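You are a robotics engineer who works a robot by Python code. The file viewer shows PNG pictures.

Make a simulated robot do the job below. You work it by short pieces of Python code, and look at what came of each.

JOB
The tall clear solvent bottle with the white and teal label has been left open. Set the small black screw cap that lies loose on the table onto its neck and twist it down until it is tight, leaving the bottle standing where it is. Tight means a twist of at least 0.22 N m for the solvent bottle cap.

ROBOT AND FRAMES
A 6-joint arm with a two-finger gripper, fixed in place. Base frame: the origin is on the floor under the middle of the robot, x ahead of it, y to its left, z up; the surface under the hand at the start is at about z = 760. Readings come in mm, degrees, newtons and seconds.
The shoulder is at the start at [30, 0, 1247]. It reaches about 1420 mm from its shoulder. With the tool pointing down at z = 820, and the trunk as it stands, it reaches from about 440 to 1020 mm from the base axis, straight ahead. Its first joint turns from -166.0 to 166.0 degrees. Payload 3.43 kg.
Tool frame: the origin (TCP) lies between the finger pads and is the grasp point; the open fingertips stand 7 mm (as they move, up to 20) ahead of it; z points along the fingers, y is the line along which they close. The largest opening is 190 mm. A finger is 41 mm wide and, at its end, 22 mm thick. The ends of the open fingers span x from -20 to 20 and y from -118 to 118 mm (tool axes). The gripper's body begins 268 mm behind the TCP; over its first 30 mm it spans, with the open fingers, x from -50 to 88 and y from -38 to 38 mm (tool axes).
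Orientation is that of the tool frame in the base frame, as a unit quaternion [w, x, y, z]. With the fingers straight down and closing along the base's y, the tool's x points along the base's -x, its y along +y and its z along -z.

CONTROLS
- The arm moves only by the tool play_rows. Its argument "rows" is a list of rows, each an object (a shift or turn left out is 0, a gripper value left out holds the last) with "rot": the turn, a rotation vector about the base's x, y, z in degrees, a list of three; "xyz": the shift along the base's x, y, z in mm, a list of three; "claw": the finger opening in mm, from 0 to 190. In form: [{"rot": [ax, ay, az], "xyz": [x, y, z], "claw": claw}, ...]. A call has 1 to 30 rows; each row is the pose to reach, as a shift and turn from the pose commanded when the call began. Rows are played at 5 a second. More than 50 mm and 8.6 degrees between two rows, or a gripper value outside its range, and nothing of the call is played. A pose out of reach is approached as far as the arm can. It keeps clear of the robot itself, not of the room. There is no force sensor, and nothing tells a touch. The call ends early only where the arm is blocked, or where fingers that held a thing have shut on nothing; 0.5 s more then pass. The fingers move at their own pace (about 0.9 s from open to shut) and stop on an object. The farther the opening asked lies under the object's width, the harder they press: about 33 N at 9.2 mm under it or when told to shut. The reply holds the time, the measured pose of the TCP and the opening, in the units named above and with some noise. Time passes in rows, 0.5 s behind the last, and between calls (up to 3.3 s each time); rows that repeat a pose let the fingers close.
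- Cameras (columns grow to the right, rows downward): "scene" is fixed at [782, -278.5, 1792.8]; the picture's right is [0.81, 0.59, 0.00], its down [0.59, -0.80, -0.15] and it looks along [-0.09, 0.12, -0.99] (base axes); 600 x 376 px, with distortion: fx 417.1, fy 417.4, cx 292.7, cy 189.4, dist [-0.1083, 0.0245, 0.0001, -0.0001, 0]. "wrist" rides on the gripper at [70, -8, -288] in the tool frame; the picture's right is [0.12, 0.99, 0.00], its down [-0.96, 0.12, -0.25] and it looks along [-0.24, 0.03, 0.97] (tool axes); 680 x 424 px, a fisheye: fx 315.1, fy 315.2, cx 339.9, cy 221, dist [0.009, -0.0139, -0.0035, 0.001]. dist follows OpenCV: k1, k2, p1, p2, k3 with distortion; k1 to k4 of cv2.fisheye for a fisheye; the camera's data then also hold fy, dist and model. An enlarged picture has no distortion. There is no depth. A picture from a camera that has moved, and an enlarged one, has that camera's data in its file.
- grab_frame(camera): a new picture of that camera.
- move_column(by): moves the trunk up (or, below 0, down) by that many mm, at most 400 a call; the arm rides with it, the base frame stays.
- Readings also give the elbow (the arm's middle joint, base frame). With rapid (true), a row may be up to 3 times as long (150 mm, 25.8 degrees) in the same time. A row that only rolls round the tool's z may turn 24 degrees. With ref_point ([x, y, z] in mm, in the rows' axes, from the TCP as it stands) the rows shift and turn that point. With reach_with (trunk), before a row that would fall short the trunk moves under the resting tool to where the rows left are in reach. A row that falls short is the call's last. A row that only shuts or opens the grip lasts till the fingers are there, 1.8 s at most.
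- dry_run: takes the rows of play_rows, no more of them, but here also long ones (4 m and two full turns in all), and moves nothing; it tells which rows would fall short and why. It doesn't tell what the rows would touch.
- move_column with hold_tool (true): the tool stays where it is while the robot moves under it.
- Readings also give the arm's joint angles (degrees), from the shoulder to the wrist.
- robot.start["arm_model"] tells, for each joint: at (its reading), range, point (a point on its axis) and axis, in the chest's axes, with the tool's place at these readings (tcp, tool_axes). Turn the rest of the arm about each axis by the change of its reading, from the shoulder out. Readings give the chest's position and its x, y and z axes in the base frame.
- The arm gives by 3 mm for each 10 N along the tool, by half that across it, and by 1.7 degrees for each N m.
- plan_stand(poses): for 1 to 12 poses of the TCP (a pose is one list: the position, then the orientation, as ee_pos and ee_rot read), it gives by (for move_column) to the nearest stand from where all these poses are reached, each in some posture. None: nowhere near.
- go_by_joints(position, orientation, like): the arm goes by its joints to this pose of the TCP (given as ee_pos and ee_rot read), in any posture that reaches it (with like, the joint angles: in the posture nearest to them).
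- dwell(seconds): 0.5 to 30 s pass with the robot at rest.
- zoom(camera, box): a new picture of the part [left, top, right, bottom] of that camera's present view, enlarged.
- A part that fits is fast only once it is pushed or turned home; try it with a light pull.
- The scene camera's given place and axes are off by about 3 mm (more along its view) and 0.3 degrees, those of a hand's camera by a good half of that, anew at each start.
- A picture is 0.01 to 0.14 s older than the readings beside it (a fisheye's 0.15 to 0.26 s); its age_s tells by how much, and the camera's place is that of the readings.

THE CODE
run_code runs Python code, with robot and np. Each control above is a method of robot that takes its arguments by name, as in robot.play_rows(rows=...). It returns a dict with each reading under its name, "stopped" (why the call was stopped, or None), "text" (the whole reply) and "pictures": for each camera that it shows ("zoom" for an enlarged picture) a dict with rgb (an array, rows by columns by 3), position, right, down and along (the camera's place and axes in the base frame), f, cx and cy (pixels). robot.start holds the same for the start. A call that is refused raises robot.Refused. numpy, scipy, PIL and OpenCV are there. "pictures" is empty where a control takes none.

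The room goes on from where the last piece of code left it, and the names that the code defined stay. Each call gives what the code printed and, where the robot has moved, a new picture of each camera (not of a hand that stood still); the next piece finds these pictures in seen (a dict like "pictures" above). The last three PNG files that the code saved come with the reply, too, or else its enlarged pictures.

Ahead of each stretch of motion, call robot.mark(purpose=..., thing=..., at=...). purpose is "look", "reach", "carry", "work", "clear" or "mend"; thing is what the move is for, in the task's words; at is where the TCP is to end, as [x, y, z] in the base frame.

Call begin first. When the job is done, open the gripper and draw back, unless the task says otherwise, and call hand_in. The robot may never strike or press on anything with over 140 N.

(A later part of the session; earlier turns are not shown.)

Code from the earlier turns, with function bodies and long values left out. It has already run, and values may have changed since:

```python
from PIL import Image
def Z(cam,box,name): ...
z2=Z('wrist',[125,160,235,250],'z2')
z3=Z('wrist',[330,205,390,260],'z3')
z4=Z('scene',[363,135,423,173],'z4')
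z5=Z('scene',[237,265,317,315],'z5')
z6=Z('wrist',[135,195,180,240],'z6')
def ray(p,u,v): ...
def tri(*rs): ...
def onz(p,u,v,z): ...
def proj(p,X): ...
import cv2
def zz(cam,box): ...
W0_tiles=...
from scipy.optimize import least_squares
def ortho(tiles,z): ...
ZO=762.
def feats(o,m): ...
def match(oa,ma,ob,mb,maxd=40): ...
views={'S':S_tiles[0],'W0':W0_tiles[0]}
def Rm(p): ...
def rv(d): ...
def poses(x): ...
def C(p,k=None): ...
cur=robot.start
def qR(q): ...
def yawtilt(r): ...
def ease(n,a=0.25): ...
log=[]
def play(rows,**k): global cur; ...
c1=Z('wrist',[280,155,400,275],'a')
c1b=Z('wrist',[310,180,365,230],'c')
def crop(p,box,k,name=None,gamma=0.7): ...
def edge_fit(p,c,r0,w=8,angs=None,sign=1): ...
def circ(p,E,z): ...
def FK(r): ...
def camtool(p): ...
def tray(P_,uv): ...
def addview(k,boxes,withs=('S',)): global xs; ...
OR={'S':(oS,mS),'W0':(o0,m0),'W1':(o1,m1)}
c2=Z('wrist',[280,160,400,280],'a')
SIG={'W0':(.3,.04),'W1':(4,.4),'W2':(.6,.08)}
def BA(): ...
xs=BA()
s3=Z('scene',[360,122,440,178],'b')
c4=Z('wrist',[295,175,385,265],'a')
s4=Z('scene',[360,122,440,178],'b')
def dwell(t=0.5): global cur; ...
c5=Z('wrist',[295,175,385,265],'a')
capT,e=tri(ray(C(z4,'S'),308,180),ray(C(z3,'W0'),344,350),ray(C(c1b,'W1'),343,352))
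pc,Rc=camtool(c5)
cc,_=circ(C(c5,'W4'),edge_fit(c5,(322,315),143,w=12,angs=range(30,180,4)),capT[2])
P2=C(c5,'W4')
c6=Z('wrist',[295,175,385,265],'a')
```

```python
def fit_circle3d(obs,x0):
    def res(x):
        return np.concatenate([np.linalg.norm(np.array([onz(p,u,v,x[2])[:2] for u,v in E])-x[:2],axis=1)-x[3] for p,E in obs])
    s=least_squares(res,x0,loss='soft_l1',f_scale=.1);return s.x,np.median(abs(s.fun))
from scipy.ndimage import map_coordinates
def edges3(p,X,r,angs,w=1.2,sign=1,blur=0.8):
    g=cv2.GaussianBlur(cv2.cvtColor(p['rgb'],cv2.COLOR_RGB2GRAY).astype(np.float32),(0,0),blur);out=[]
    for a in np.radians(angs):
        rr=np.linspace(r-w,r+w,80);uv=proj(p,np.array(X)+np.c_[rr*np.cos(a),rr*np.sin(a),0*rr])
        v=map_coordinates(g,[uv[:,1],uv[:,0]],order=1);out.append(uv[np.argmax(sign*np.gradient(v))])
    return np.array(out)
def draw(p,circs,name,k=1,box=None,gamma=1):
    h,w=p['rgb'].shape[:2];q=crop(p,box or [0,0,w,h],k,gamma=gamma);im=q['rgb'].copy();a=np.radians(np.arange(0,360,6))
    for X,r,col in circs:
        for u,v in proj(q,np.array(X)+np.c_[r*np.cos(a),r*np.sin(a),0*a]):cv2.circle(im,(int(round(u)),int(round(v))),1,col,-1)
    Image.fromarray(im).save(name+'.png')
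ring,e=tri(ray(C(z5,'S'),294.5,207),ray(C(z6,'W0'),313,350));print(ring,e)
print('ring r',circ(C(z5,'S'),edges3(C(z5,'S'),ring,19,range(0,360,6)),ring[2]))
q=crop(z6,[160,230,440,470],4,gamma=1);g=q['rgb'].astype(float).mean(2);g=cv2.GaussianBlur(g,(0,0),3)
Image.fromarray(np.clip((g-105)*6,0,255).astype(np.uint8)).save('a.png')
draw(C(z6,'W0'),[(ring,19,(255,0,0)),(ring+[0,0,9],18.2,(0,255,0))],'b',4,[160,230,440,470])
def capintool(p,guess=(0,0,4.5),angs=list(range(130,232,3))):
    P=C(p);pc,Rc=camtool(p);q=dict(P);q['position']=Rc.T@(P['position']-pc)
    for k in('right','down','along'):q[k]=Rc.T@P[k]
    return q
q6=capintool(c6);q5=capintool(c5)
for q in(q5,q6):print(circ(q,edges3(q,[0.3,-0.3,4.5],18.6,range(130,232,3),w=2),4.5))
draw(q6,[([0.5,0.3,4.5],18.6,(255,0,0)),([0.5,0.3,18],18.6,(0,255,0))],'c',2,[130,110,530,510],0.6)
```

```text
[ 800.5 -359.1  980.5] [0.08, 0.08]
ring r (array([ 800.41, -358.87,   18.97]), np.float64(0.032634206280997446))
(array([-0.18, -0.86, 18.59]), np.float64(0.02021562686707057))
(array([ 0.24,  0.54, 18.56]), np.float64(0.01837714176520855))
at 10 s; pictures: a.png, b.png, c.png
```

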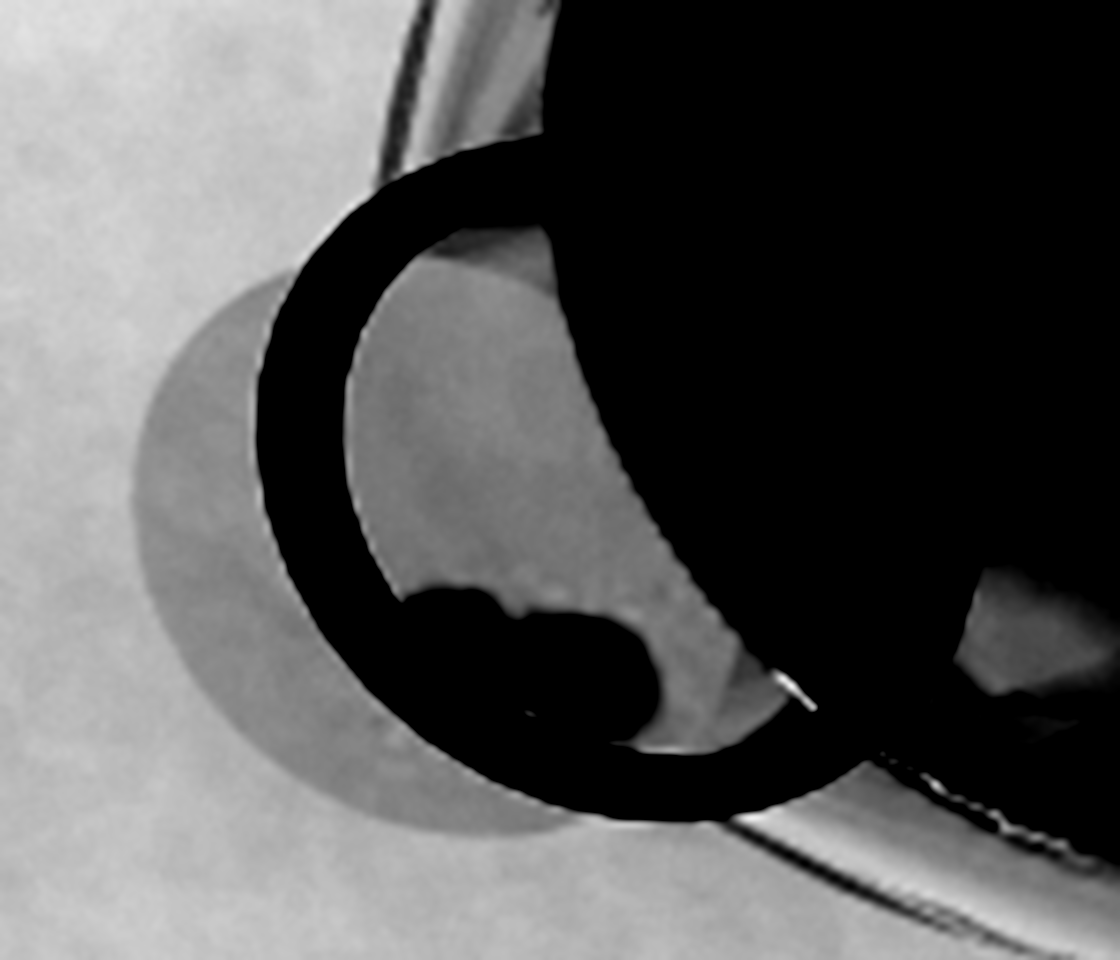

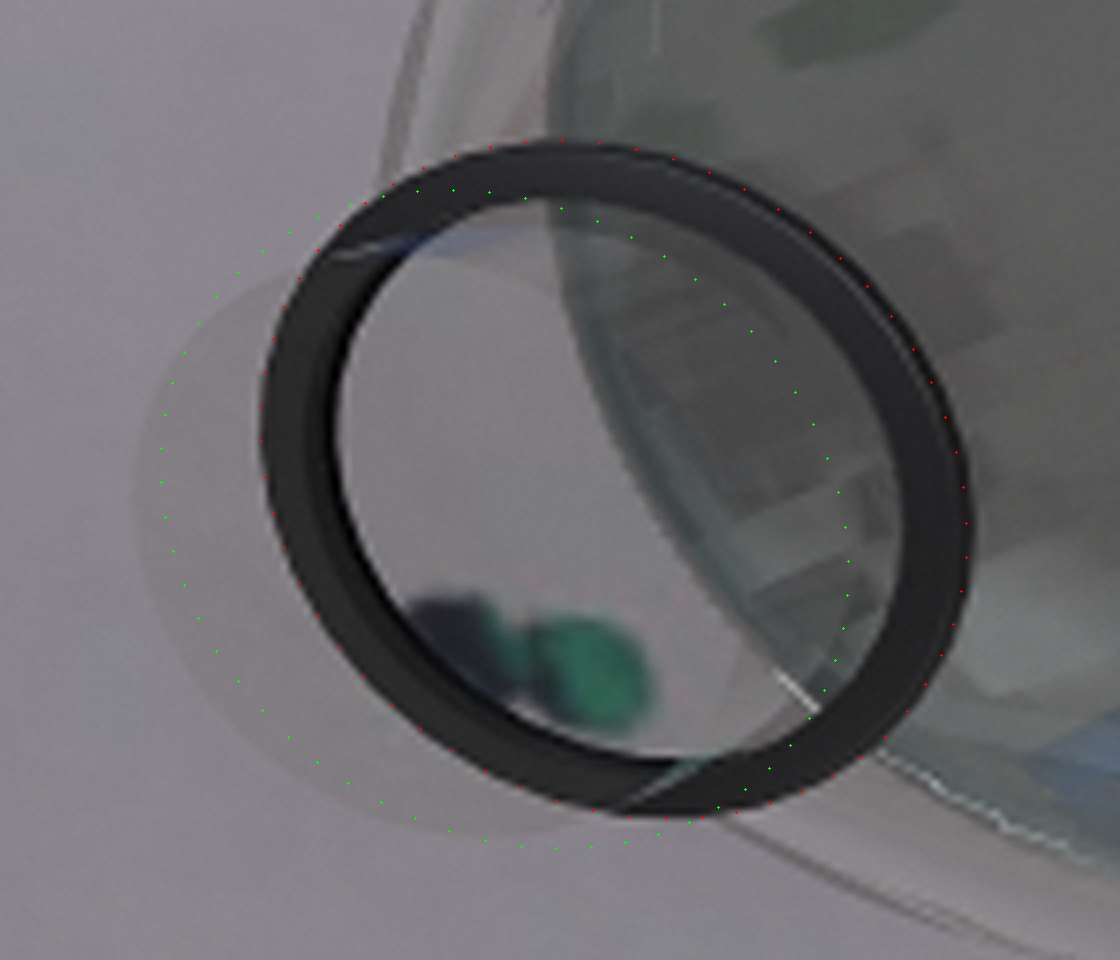

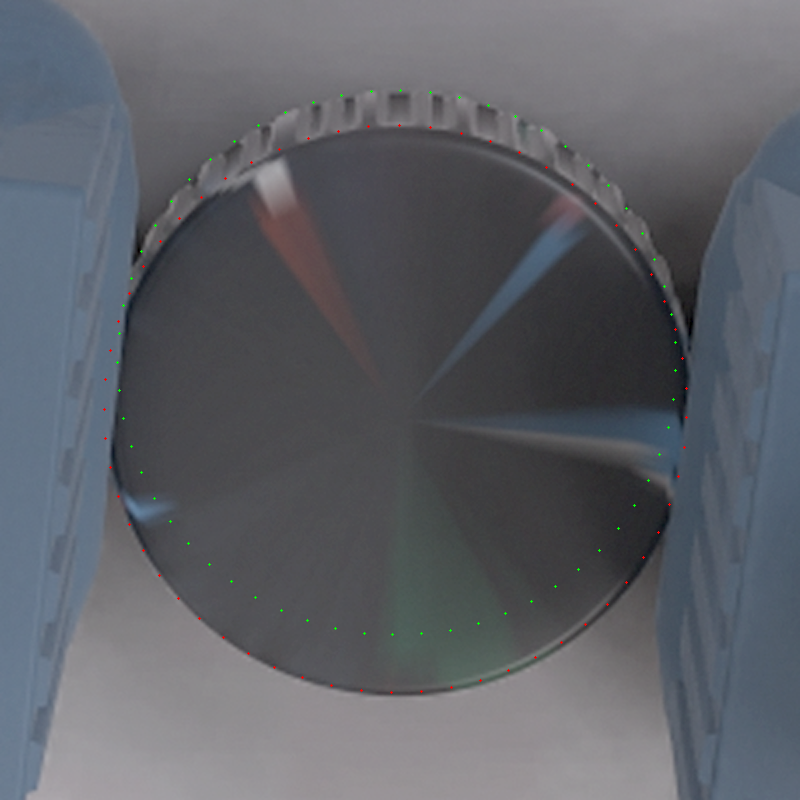

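```python
q=crop(C(z6,'W0'),[160,230,440,470],4)
E=[(290,271),(200,330),(150,410),(132,500),(155,615),(215,710),(330,797),(470,833),(570,823)]
s=least_squares(lambda x:[np.linalg.norm(onz(q,u,v,x[0])[:2]-ring[:2])-x[1] for u,v in E],[994,16]);print(s.x,s.fun)
lipz=s.x[0]
cmd=np.array([839.3,69.3,779.8])
tgt=np.array([800.5,-359.,lipz+18+14]);d=tgt-cmd
def bez(P,u):return (1-u)**3*P[0]+3*u*(1-u)**2*P[1]+3*u*u*(1-u)*P[2]+u**3*P[3]
P=[np.zeros(3),np.array([0,0,230.]),d+[15,190,45],d]
uu=np.linspace(0,1,500);pts=np.array([bez(P,u) for u in uu]);L=np.r_[0,np.cumsum(np.linalg.norm(np.diff(pts,axis=0),axis=1))]
rows=[{'xyz':bez(P,np.interp(e*L[-1],L,uu)).tolist(),'rot':[0,0,float(50*e)]} for e in ease(22,0.35)]
print(np.array([r['xyz'] for r in rows])+cmd)
dr=robot.dry_run(rows=rows);print(dr['text'])
assert 990<lipz<1000 and 'every row' in dr['text']
robot.mark(purpose='carry',thing='small black screw cap',at=[800.5,-359,1005])
play(rows);cmd=tgt
```

```text
[995.25  15.81] [ 0.05 -0.08 -0.14 -0.03  0.08  0.09  0.01 -0.07  0.09]
[[ 839.3    69.29  782.57]
 [ 839.28   69.12  790.58]
 [ 839.21   68.4   803.81]
 [ 839.01   66.41  822.2 ]
 [ 838.58   62.05  845.53]
 [ 837.76   53.79  873.28]
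 [ 836.38   39.7   904.42]
 [ 834.26   17.96  936.9 ]
 [ 831.57   -9.98  965.86]
 [ 828.48  -42.33  989.75]
 [ 825.13  -77.86 1008.59]
 [ 821.62 -115.5  1022.7 ]
 [ 818.05 -154.49 1032.52]
 [ 814.46 -194.26 1038.45]
 [ 811.03 -233.02 1040.78]
 [ 808.11 -266.82 1040.27]
 [ 805.69 -295.33 1038.07]
 [ 803.77 -318.52 1035.09]
 [ 802.31 -336.41 1032.05]
 [ 801.29 -349.08 1029.49]
 [ 800.69 -356.59 1027.81]
 [ 800.5  -359.   1027.25]]
every row is in reach
clock: 15.0
ee_pos: [799.1, -359.5, 1029.7]
ee_rot: [0.002, 0.939, -0.344, 0.0]
opening: 37.5
joint angles: [24.9, 46.9, 0.0, 70.5, -0.3, 62.7, -164.5]
elbow: [432.7, -190.7, 1604.3]
joints allow a turn about the tool's z of: [330.0, 0.0]
trunk travel left (down, up): [-224.0, 216.0]
chest position: [1.0, 0.7, 1245.5]
chest axes: [[1.0, 0.0, -0.0009], [0.0, 1.0, 0.0], [0.0009, 0.0, 1.0]]
yaw,tilt (np.float64(139.76), array([-0.08, -0.22])) stopped None
at 15 s; pictures: scene, wrist
```

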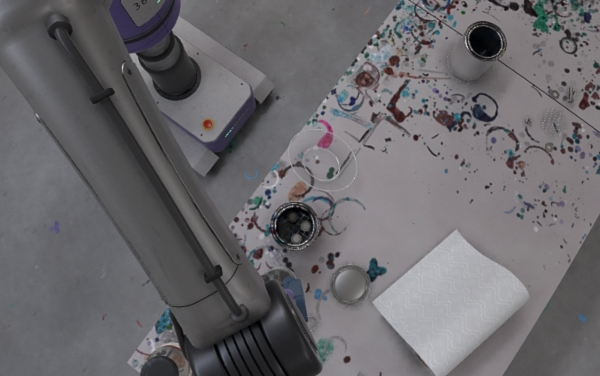

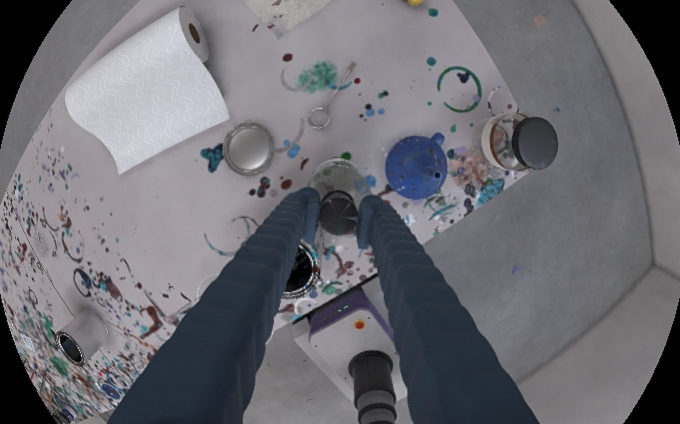

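```python
SIG['W5']=(2,.2)
addview('W5',[[x,y,x+130,y+130] for x,y in [(270,30),(390,40),(400,120),(310,180),(190,140),(90,210),(100,280)]],('S','W0'))
ring,e=tri(ray(C(z5,'S'),294.5,206.5),ray(C(z6,'W0'),313,350));print(ring,e)
c7=Z('wrist',[295,165,385,255],'a')
def totool(p,k,X):
    # world point -> tool axes, by the picture's own fitted pose
    P=C(p,k);q=capintool(p);return q['position']+Rm(q)@Rm(P).T@(X-P['position'])
q7=capintool(c7);rt=totool(c7,'W5',ring);print('ring in tool',rt,'axis',totool(c7,'W5',ring+[0,0,40]))
cc=circ(q7,edges3(q7,[0.3,0.5,4.5],18.6,range(130,232,3),w=2),4.5);print(cc)
print('ring arc',circ(q7,edges3(q7,rt,19,range(-45,46,3),w=2),rt[2]))
draw(q7,[([*cc[0][:2],4.5],18.6,(255,0,0)),([*cc[0][:2],18],18.6,(0,255,0)),(rt,19,(255,255,0))],'b',3,[140,120,520,560],0.6)
```

```text
987 matches, rms mm [0.17 0.13]
1191 matches, rms mm [0.15 0.14]
cost 1001.0710088480573 table 762.97 +- 1.99
scene [ 0.78  1.4  -2.31 -0.21  0.06  0.05] [0.84 0.54 2.   0.01 0.01 0.12]
mount [ 1.79  0.6   0.9   0.09 -0.01 -0.01] [0.42 0.6  1.87 0.03 0.04 0.12]
[[ 0.04  0.01 -0.33 -0.   -0.04 -0.02]
 [ 0.74 -1.47 -2.73 -0.01  0.   -0.04]
 [ 0.23  0.49  1.22 -0.01 -0.04  0.14]
 [ 0.36 -0.23  4.12 -0.07  0.01  0.03]
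 [-0.08 -0.06  0.56 -0.08  0.01  0.03]
 [-0.38  0.44 -0.73  0.13  0.07  0.09]]
[ 800.5 -358.6  980.8] [0.06, 0.06]
a (680, 680, 3) {'position': array([ 861.1, -397.7, 1316.6]), 'right': array([-0.55, -0.83,  0.01]), 'down': array([-0.81,  0.53,  0.25]), 'along': array([-0.21,  0.13, -0.97]), 'f': 2341.6, 'cx': 338.8, 'cy': 423.6, 'age_s': 0.203}
ring in tool [ 0.65 -0.54 47.45] axis [ 0.46 -0.31  7.46]
(array([ 0.14,  0.68, 18.59]), np.float64(0.023802714774166844))
ring arc (array([ 0.46, -0.23, 18.88]), np.float64(0.0317655499007401))
at 15 s; pictures: a.png, b.png
```

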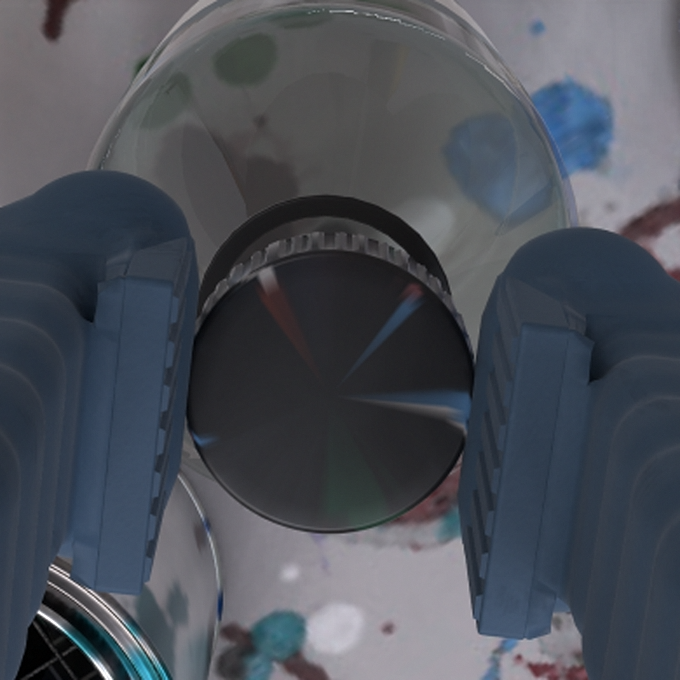

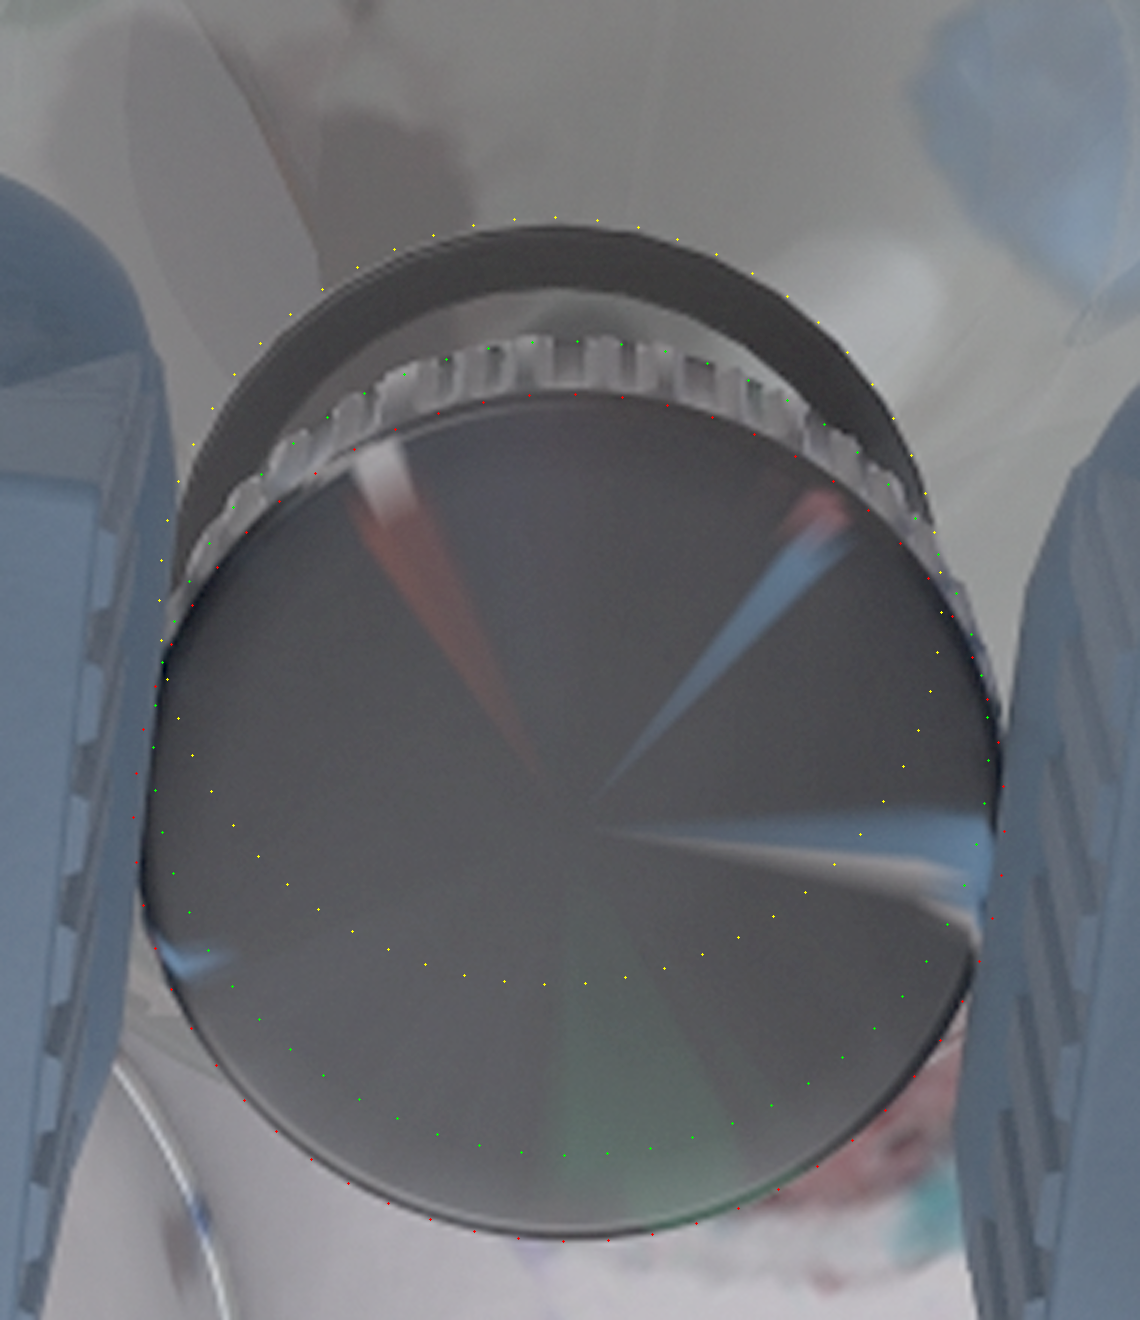

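```python
B0=zz('wrist',[290,140,390,240])
play([{'xyz':[0.7,0.5,z]} for z in(-3,-8,-13,-17,-20,-22.5,-24,-24.5)]);cmd=cmd+[.7,.5,-24.5];print(cmd)
c8=Z('wrist',[295,155,385,245],'a');print(camtool(c8)[0])
q8=capintool(c8);cc=circ(q8,edges3(q8,[0.3,0.5,4.5],18.6,range(130,232,3),w=2),4.5);print(cc)
```

```text
clock: 16.7
ee_pos: [803.3, -358.9, 1007.1]
ee_rot: [-0.001, 0.939, -0.343, -0.001]
opening: 37.5
joint angles: [24.9, 48.0, 0.0, 71.3, 0.0, 60.7, -164.7]
elbow: [440.8, -191.2, 1594.4]
joints allow a turn about the tool's z of: [330.0, 0.0]
trunk travel left (down, up): [-224.0, 216.0]
chest position: [0.7, 0.4, 1245.1]
chest axes: [[1.0, 0.0, -0.0007], [0.0, 1.0, -0.0001], [0.0007, 0.0001, 1.0]]
yaw,tilt (np.float64(139.87), array([-0.07,  0.15])) stopped None
[ 801.2  -358.5  1002.75]
a (680, 680, 3) {'position': array([ 861.6, -397.8, 1294.9]), 'right': array([-0.55, -0.83,  0.  ]), 'down': array([-0.81,  0.53,  0.25]), 'along': array([-0.21,  0.14, -0.97]), 'f': 2330.8, 'cx': 339.4, 'cy': 499.7, 'age_s': 0.197}
[ 801.7  -358.39 1007.21]
(array([ 0.17,  0.65, 18.57]), np.float64(0.018775767718867797))
at 17 s; pictures: scene, wrist, a.png
```

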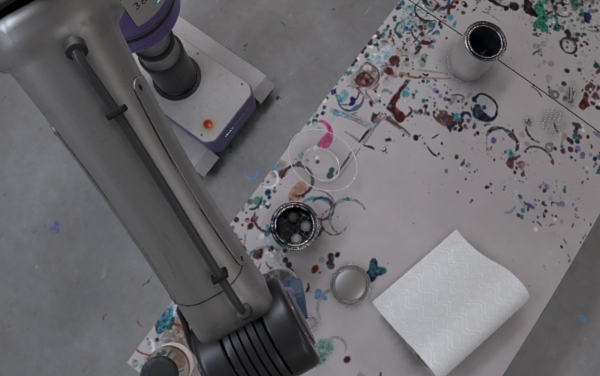

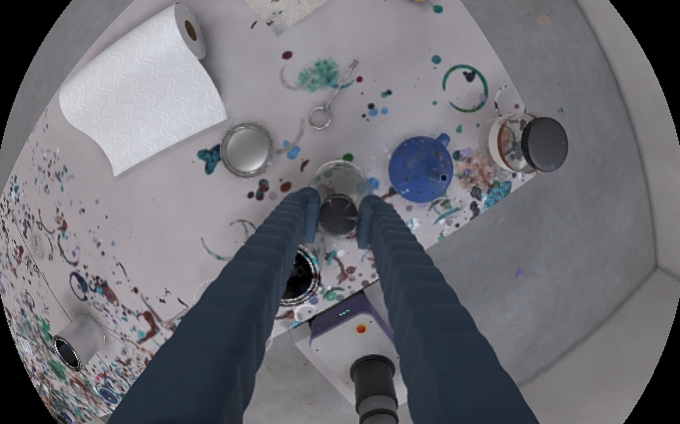

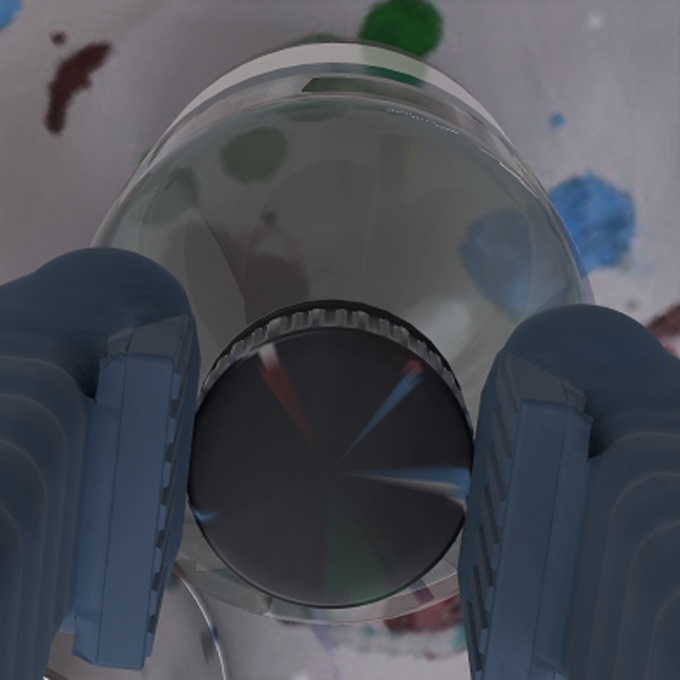

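```python
def twist(ang,dz,n,dxy=(0,0),a=0.2):
    global cmd
    rows=[{'xyz':[float(dxy[0]*e),float(dxy[1]*e),float(dz*e)],'rot':[0,0,float(-ang*e)]} for e in ease(n,a)]
    play(rows);cmd=cmd+[dxy[0],dxy[1],dz];print('cmd',cmd)
HB=[]
def look(name='a'):
    p=zz('wrist',[295,152,385,242]);Image.fromarray(p['rgb']).save(name+'.png');print('camtool',camtool(p)[0])
    q=capintool(p);print('cap',circ(q,edges3(q,[0.3,0.5,4.5],18.6,range(130,232,3),w=2),4.5));HB.append(p);return p
look()
robot.mark(purpose='work',thing='small black screw cap',at=[800.8,-358.6,1003])
try: twist(240,-2.0,16,(-0.4,0))
except robot.Refused as e:
    print('refused',e);twist(225,-2.0,30,(-0.4,0),0.1)
look();
```

```text
camtool [ 801.7  -358.39 1007.21]
cap (array([ 0.03,  0.75, 18.55]), np.float64(0.029662404517527108))
clock: 20.2
ee_pos: [801.0, -358.8, 1003.6]
ee_rot: [0.0, 0.765, 0.644, 0.0]
opening: 37.5
joint angles: [25.0, 48.1, 0.0, 71.6, 0.1, 60.3, 74.7]
elbow: [443.5, -191.6, 1596.7]
joints allow a turn about the tool's z of: [90.0, -240.0]
trunk travel left (down, up): [-224.0, 216.0]
chest position: [0.8, 0.4, 1245.1]
chest axes: [[1.0, 0.0, -0.0007], [0.0, 1.0, -0.0001], [0.0007, 0.0001, 1.0]]
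yaw,tilt (np.float64(-99.82), array([0., 0.])) stopped None
cmd [ 800.8  -358.5  1000.75]
camtool [ 801.12 -357.77 1003.87]
cap (array([ 0.01,  0.76, 18.56]), np.float64(0.023449313667960325))
at 20 s; pictures: scene, wrist, a.png
```

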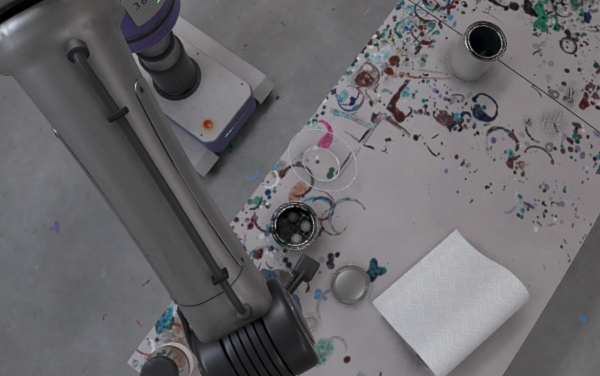

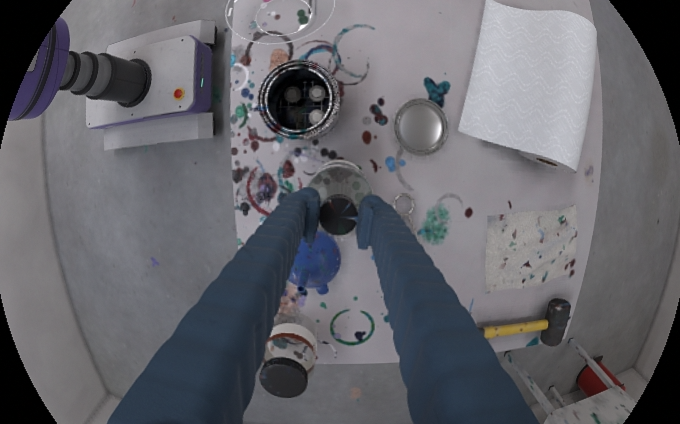

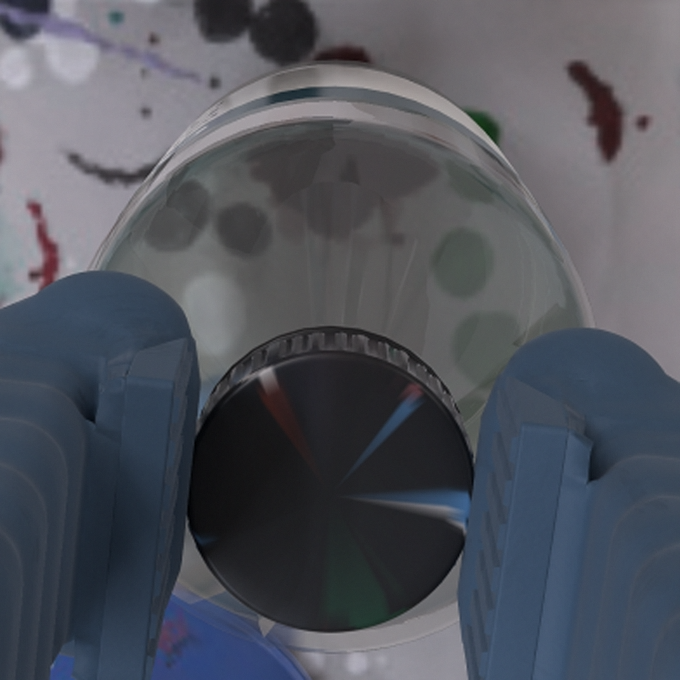

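```python
def viewpose(boxes=None):
    # fit this wrist picture's pose on the table marks
    boxes=boxes or [[x,y,x+150,y+150] for x,y in [(200,10),(340,10),(170,130),(380,130),(270,250),(470,100),(70,170)]]
    T=[zz('wrist',b) for b in boxes];o,m=ortho(T,ZO);P=poses(xs);W=[];D=[]
    for k in('S','W0'):
        A,B=match(*OR[k],o,m);d=(A-views[k]['position'])@Rm(views[k])@P[k][1].T;c=P[k][0]
        W.append(c+d*((xs[0]-c[2])/d[:,2])[:,None]);D.append((B-T[0]['position'])@Rm(T[0]))
    W=np.vstack(W);D=np.vstack(D);P0=C(T[0])
    def res(x):
        c=P0['position']+x[:3];d=D@(rv(x[3:])@Rm(P0)).T
        return (c+d*((xs[0]-c[2])/d[:,2])[:,None]-W)[:,:2].ravel()
    x=least_squares(res,np.zeros(6)).x;print('pose corr',x)
    c,R=P0['position']+x[:3],rv(x[3:])@Rm(P0);q=capintool(T[0]);Rt=R@Rm(q).T
    print('cap top by picture',c+Rt@(np.array([0.1,0.7,4.5])-q['position']),'yaw',np.degrees(np.arctan2(-Rt[1,0],-Rt[0,0])))
    return c,R
def withpose(p,cR):
    q=dict(p);q['position']=cR[0];q['right'],q['down'],q['along']=cR[1].T;return q
def unwrap(p,r,a0=0,a1=360,c=None):
    c=ring if c is None else c
    a=np.radians(np.arange(a0,a1,.25))[None];z=np.arange(940,760,-.5)[:,None]
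    G=np.stack([c[0]+r*np.cos(a)+0*z,c[1]+r*np.sin(a)+0*z,z+0*a],-1);uv=proj(p,G).astype(np.float32)
    im=cv2.remap(p['rgb'],uv[...,0],uv[...,1],cv2.INTER_CUBIC)
    for t in range(a0,a1,20):cv2.putText(im,str(t),((t-a0)*4,14),0,.4,(255,255,0));cv2.line(im,((t-a0)*4,0),((t-a0)*4,25),(255,255,0))
    return im
vp=viewpose()
L1=withpose(zz('wrist',[305,140,375,200]),vp)
Lw=C(W0_tiles[1],'W0')
for uv in [(640,55),(520,88),(600,432),(640,410)]:
    o,d=ray(C(z6,'W0'),*uv);print(abs(np.cross(np.r_[d[:2]/np.linalg.norm(d[:2]),0],np.r_[(ring-o)[:2],0])[2]))
Image.fromarray(np.vstack([unwrap(C(z2,'W0'),41.5,0,260),unwrap(C(z5,'S'),41.5,0,260),unwrap(L1,41.5,0,260)])).save('a.png')
crop(L1,[80,60,600,300],2,'b');
```

```text
564 matches, rms mm [0.16 0.15]
517 matches, rms mm [0.15 0.15]
pose corr [-3.63  0.41 -0.19 -0.07  0.09  2.66]
cap top by picture [ 800.99 -357.91  999.28] yaw -97.2206911682277
44.91959874021191
43.77469907136219
42.644885060942755
42.15579468550871
at 20 s; pictures: a.png, b.png
```

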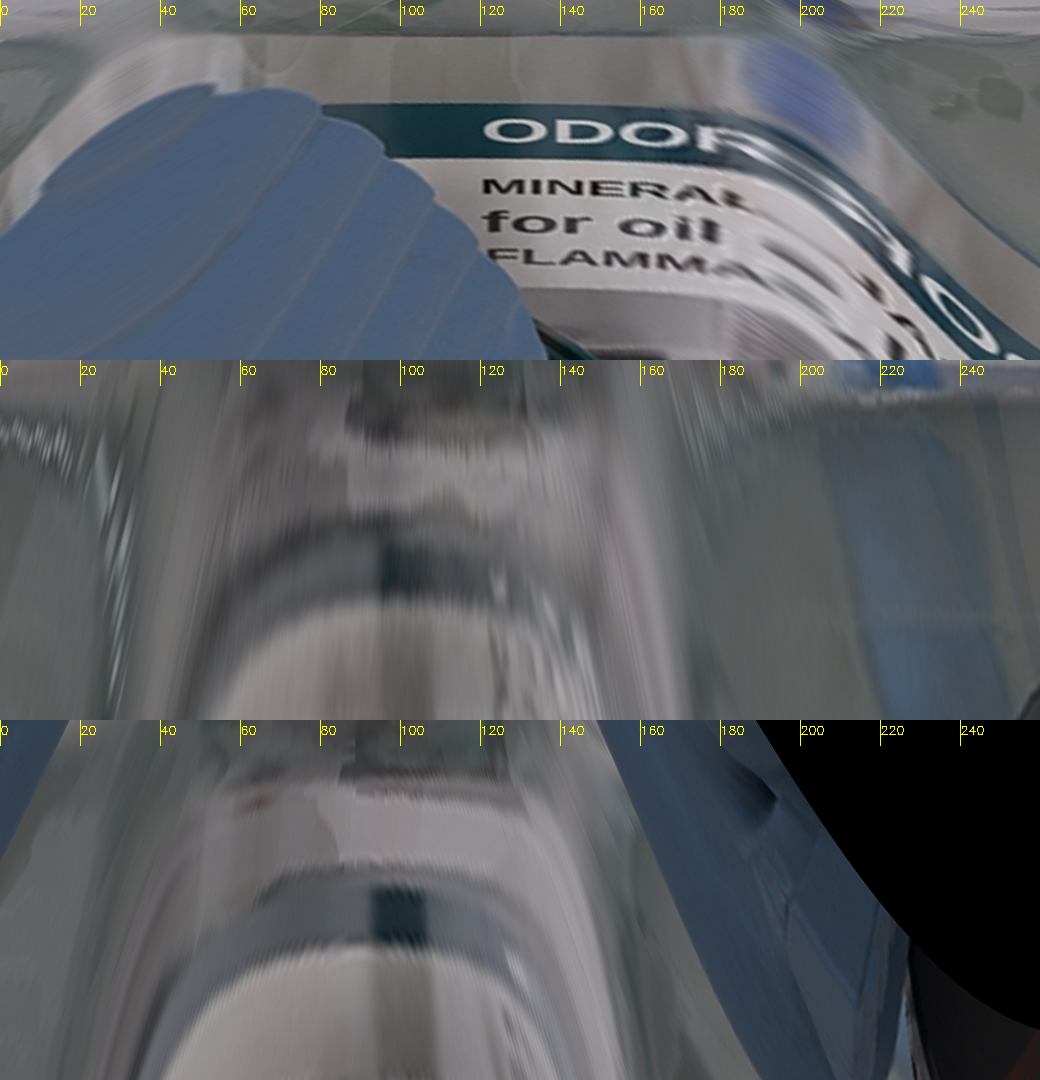

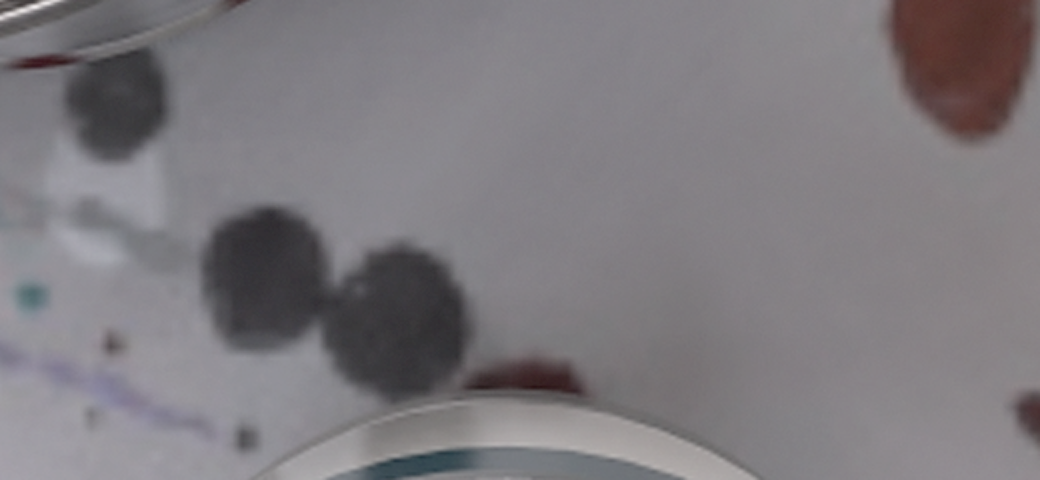

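```python
twist(90,-2.8,8,a=0.3)
look('c');vp=viewpose()
L2=withpose(zz('wrist',[300,145,380,215]),vp)
S2=C(zz('scene',[250,255,310,293]),'S');Image.fromarray(S2['rgb']).save('b.png')
Image.fromarray(np.vstack([unwrap(C(HB[0]),42.5,-120,140),unwrap(L2,42.5,-120,140),unwrap(S2,41.5,0,260)])).save('a.png')
```

```text
clock: 22.2
ee_pos: [800.6, -358.6, 1003.4]
ee_rot: [0.001, 0.996, -0.086, 0.001]
opening: 37.5
joint angles: [24.9, 48.0, 0.0, 71.8, 0.0, 60.1, 164.9]
elbow: [441.5, -190.6, 1592.8]
joints allow a turn about the tool's z of: [0.0, -330.0]
trunk travel left (down, up): [-224.0, 216.0]
chest position: [0.4, 0.5, 1245.1]
chest axes: [[1.0, 0.0, -0.0004], [0.0, 1.0, -0.0002], [0.0004, 0.0002, 1.0]]
yaw,tilt (np.float64(170.13), array([ 0.1 , -0.12])) stopped None
cmd [ 800.8  -358.5   997.95]
camtool [ 800.96 -357.27 1003.72]
cap (array([ 0.19,  0.72, 18.71]), np.float64(0.013702914026206159))
1014 matches, rms mm [0.15 0.14]
1104 matches, rms mm [0.19 0.19]
pose corr [-0.65  0.43 -0.08  0.07 -0.02  0.44]
cap top by picture [ 800.36 -357.72  999.12] yaw 170.4535175315894
at 22 s; pictures: scene, wrist, c.png, b.png, a.png
```

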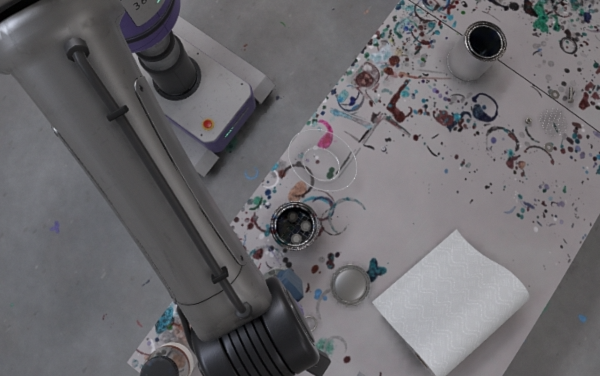

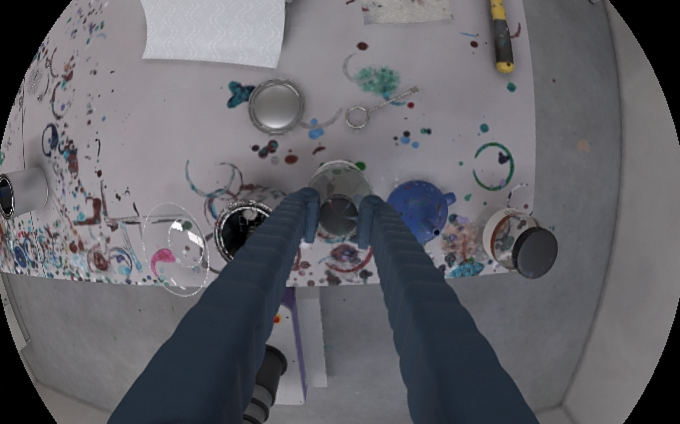

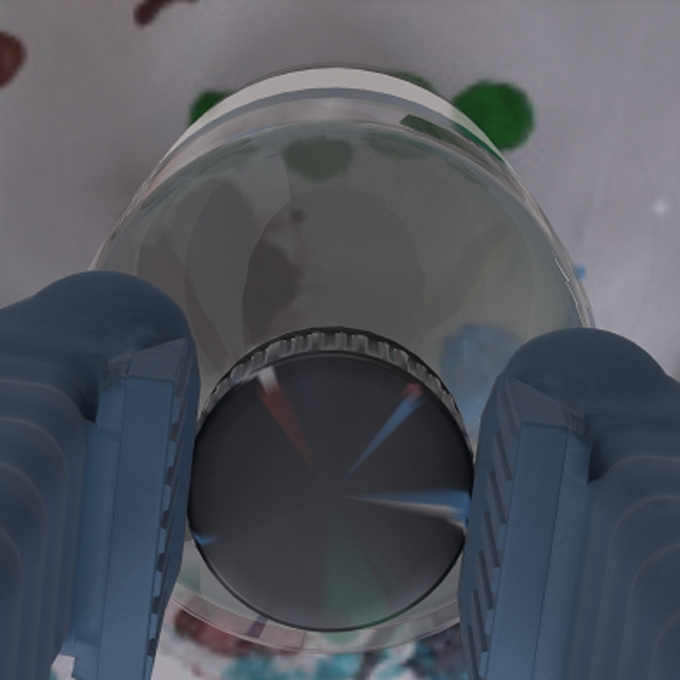

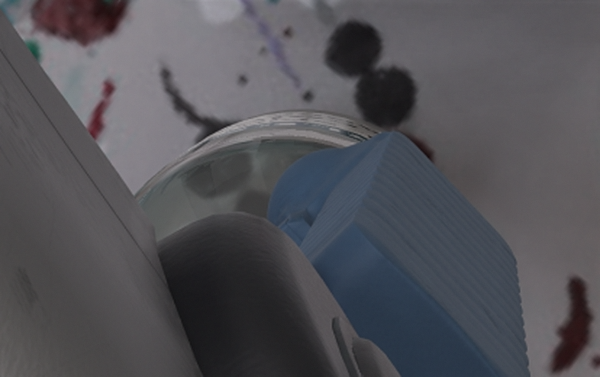

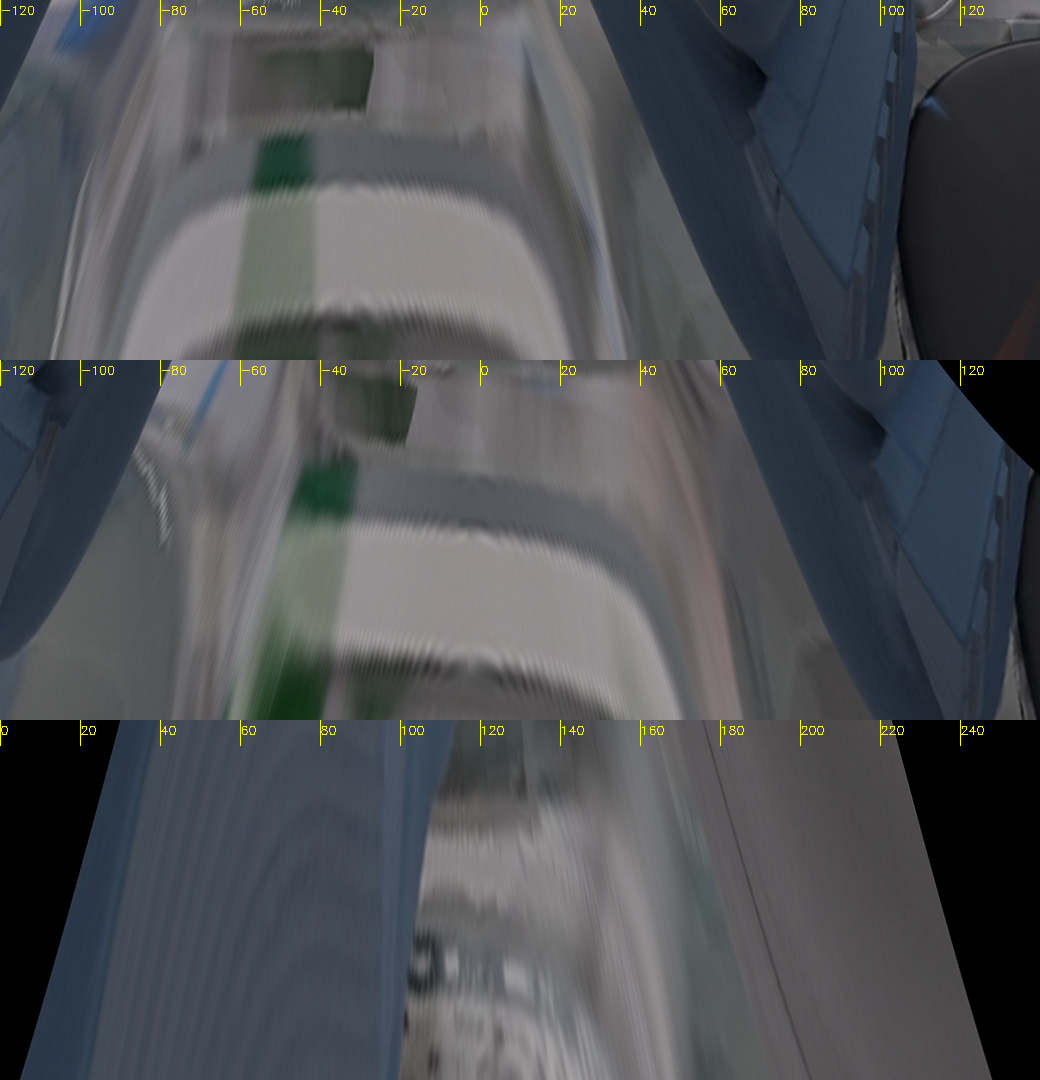

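```python
ims=[zz('scene',[258,255,300,285]) for i in range(4)]
S3=dict(C(ims[0],'S'));S3['rgb']=np.mean([i['rgb'] for i in ims],0).astype(np.uint8);print(S3['f'])
def big(im):return cv2.resize(im[30:340],None,fx=2.5,fy=1,interpolation=cv2.INTER_CUBIC)
def uw(p,r,a0,a1,c=None):
    im=unwrap(p,r,a0,a1,c);return cv2.resize(im,None,fx=2.5,fy=1,interpolation=cv2.INTER_CUBIC)
Image.fromarray(np.vstack([uw(C(z2,'W0'),43.2,100,210),uw(C(z5,'S'),43.2,70,180),uw(S3,43.2,70,180)])).save('a.png')
crop(S3,[170,100,450,230],4,'b')
for p,cm in [(W0_tiles[0],0),(c1,90),(c2,90),(c5,90),(c6,90),(c7,140),(c8,140),(HB[1],-100),(HB[2],170)]:
    R=camtool(p)[1];print(cm,round(np.degrees(np.arctan2(-R[1,0],-R[0,0]))-cm,3))
```

```text
5167.6
0 -0.006
90 -0.135
90 -0.29
90 -0.2
90 -0.191
140 -0.284
140 -0.269
-100 0.116
170 0.009
at 22 s; pictures: a.png, b.png
```

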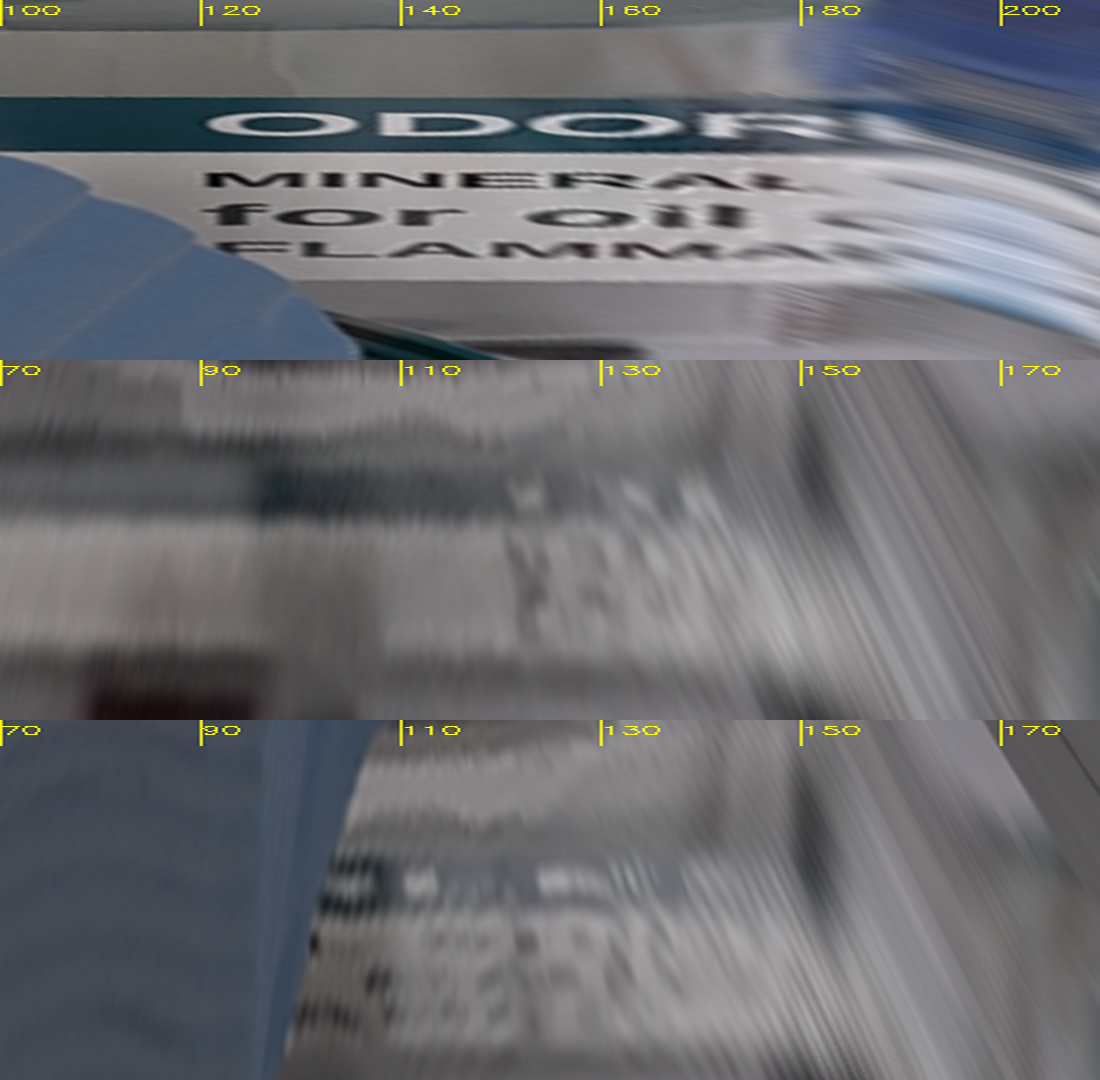

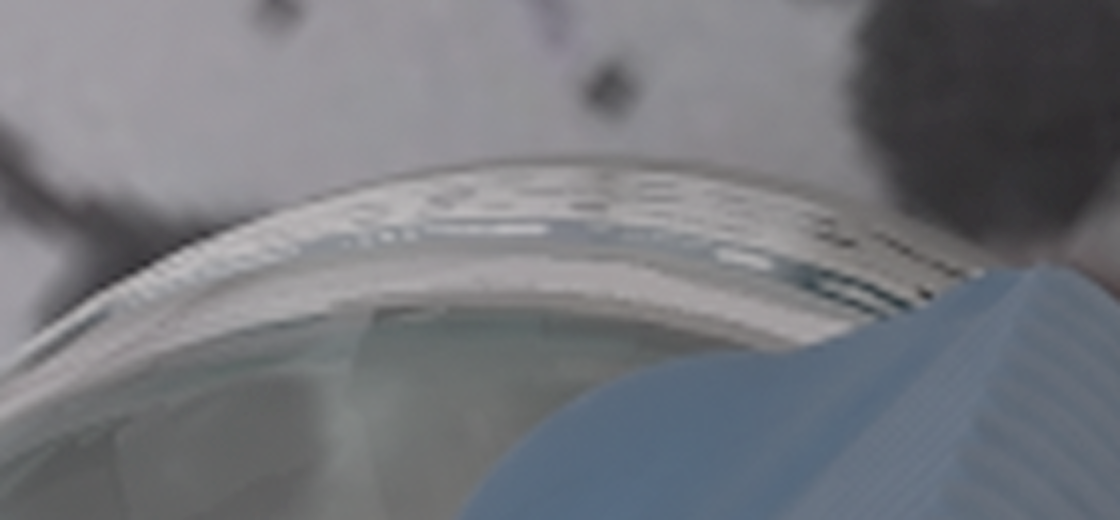

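```python
def capang(p):
    q=capintool(p);c=circ(q,edges3(q,[0.3,0.5,4.5],18.6,range(130,232,3),w=2.5),4.5)[0]
    a=np.radians(np.arange(0,360,.1))[None];r=np.linspace(10,16.5,20)[:,None]*c[2]/18.6
    uv=proj(q,np.stack([c[0]+r*np.cos(a),c[1]+r*np.sin(a),4.5+0*r*a],-1)).astype(np.float32)
    v=cv2.remap(p['rgb'].astype(np.float32),uv[...,0],uv[...,1],cv2.INTER_LINEAR).mean(0);s=v[:,2]-v[:,0];return s-s.mean()
def slip(p):
    a,b=capang(HB[0]),capang(p);k=np.argmax(np.fft.ifft(np.fft.fft(b)*np.conj(np.fft.fft(a))).real);return ((k+1800)%3600-1800)/10
def shift(p0,p,box):
    l,t,r,b=box;g=lambda p:cv2.Laplacian(cv2.GaussianBlur(p['rgb'][...,2].astype(np.float32),(0,0),1.5),cv2.CV_32F)
    m=cv2.matchTemplate(g(p)[t-8:b+8,l-8:r+8],g(p0)[t:b,l:r],cv2.TM_CCOEFF_NORMED);m=cv2.resize(m,None,fx=21,fy=21,interpolation=cv2.INTER_CUBIC);return ((np.array(cv2.minMaxLoc(m)[3])-10)/21-8).round(2)
for p in HB:print(slip(p),shift(HB[1],p,(95,365,165,440)),shift(HB[1],p,(510,410,600,480)))
```

```text
0.0 [0.43 0.52] [0.19 0.38]
0.3 [0.05 0.  ] [ 0.05 -0.1 ]
0.5 [0.38 0.48] [-0.14  0.52]
at 22 s; pictures: none, as the robot has not moved
```

```python
robot.mark(purpose='mend',thing='solvent bottle',at=[800.8,-358.5,1003.8])
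rows=[{'xyz':[0,0,4]},{'xyz':[0,0,6]}]+[{'xyz':[0,0,6],'rot':[0,0,float(90*e)]} for e in ease(9,.3)]
play(rows);cmd=cmd+[0,0,6];print(cmd)
p=look('c');vp=viewpose();print('slip',slip(p))
L3=withpose(zz('wrist',[305,140,375,200]),vp)
Image.fromarray(np.vstack([uw(L1,43.2,50,160),uw(L3,43.2,50,160)])).save('a.png')
S4=C(zz('scene',[250,255,310,293]),'S');Image.fromarray(S4['rgb']).save('b.png')
```

```text
clock: 24.7
ee_pos: [800.9, -359.1, 1003.5]
ee_rot: [0.001, 0.766, 0.643, -0.001]
opening: 37.5
joint angles: [24.9, 47.9, 0.0, 71.8, -0.1, 60.1, 75.2]
elbow: [441.7, -192.9, 1592.9]
joints allow a turn about the tool's z of: [90.0, -240.0]
trunk travel left (down, up): [-224.0, 216.0]
chest position: [1.5, 0.4, 1246.3]
chest axes: [[1.0, 0.0, -0.0012], [0.0, 1.0, 0.0002], [0.0012, -0.0002, 1.0]]
yaw,tilt (np.float64(-99.98), array([-0.01, -0.16])) stopped None
[ 800.8  -358.5  1003.95]
camtool [ 801.14 -358.6  1003.52]
cap (array([ 0.36,  0.76, 18.79]), np.float64(0.019062815452894455))
572 matches, rms mm [0.13 0.13]
520 matches, rms mm [0.13 0.14]
pose corr [ 2.39  0.67 -0.14 -0.15 -0.02 -2.57]
cap top by picture [ 801.2  -358.41  999.06] yaw -102.59826270005891
slip 0.8
at 25 s; pictures: scene, wrist, c.png, a.png, b.png
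```

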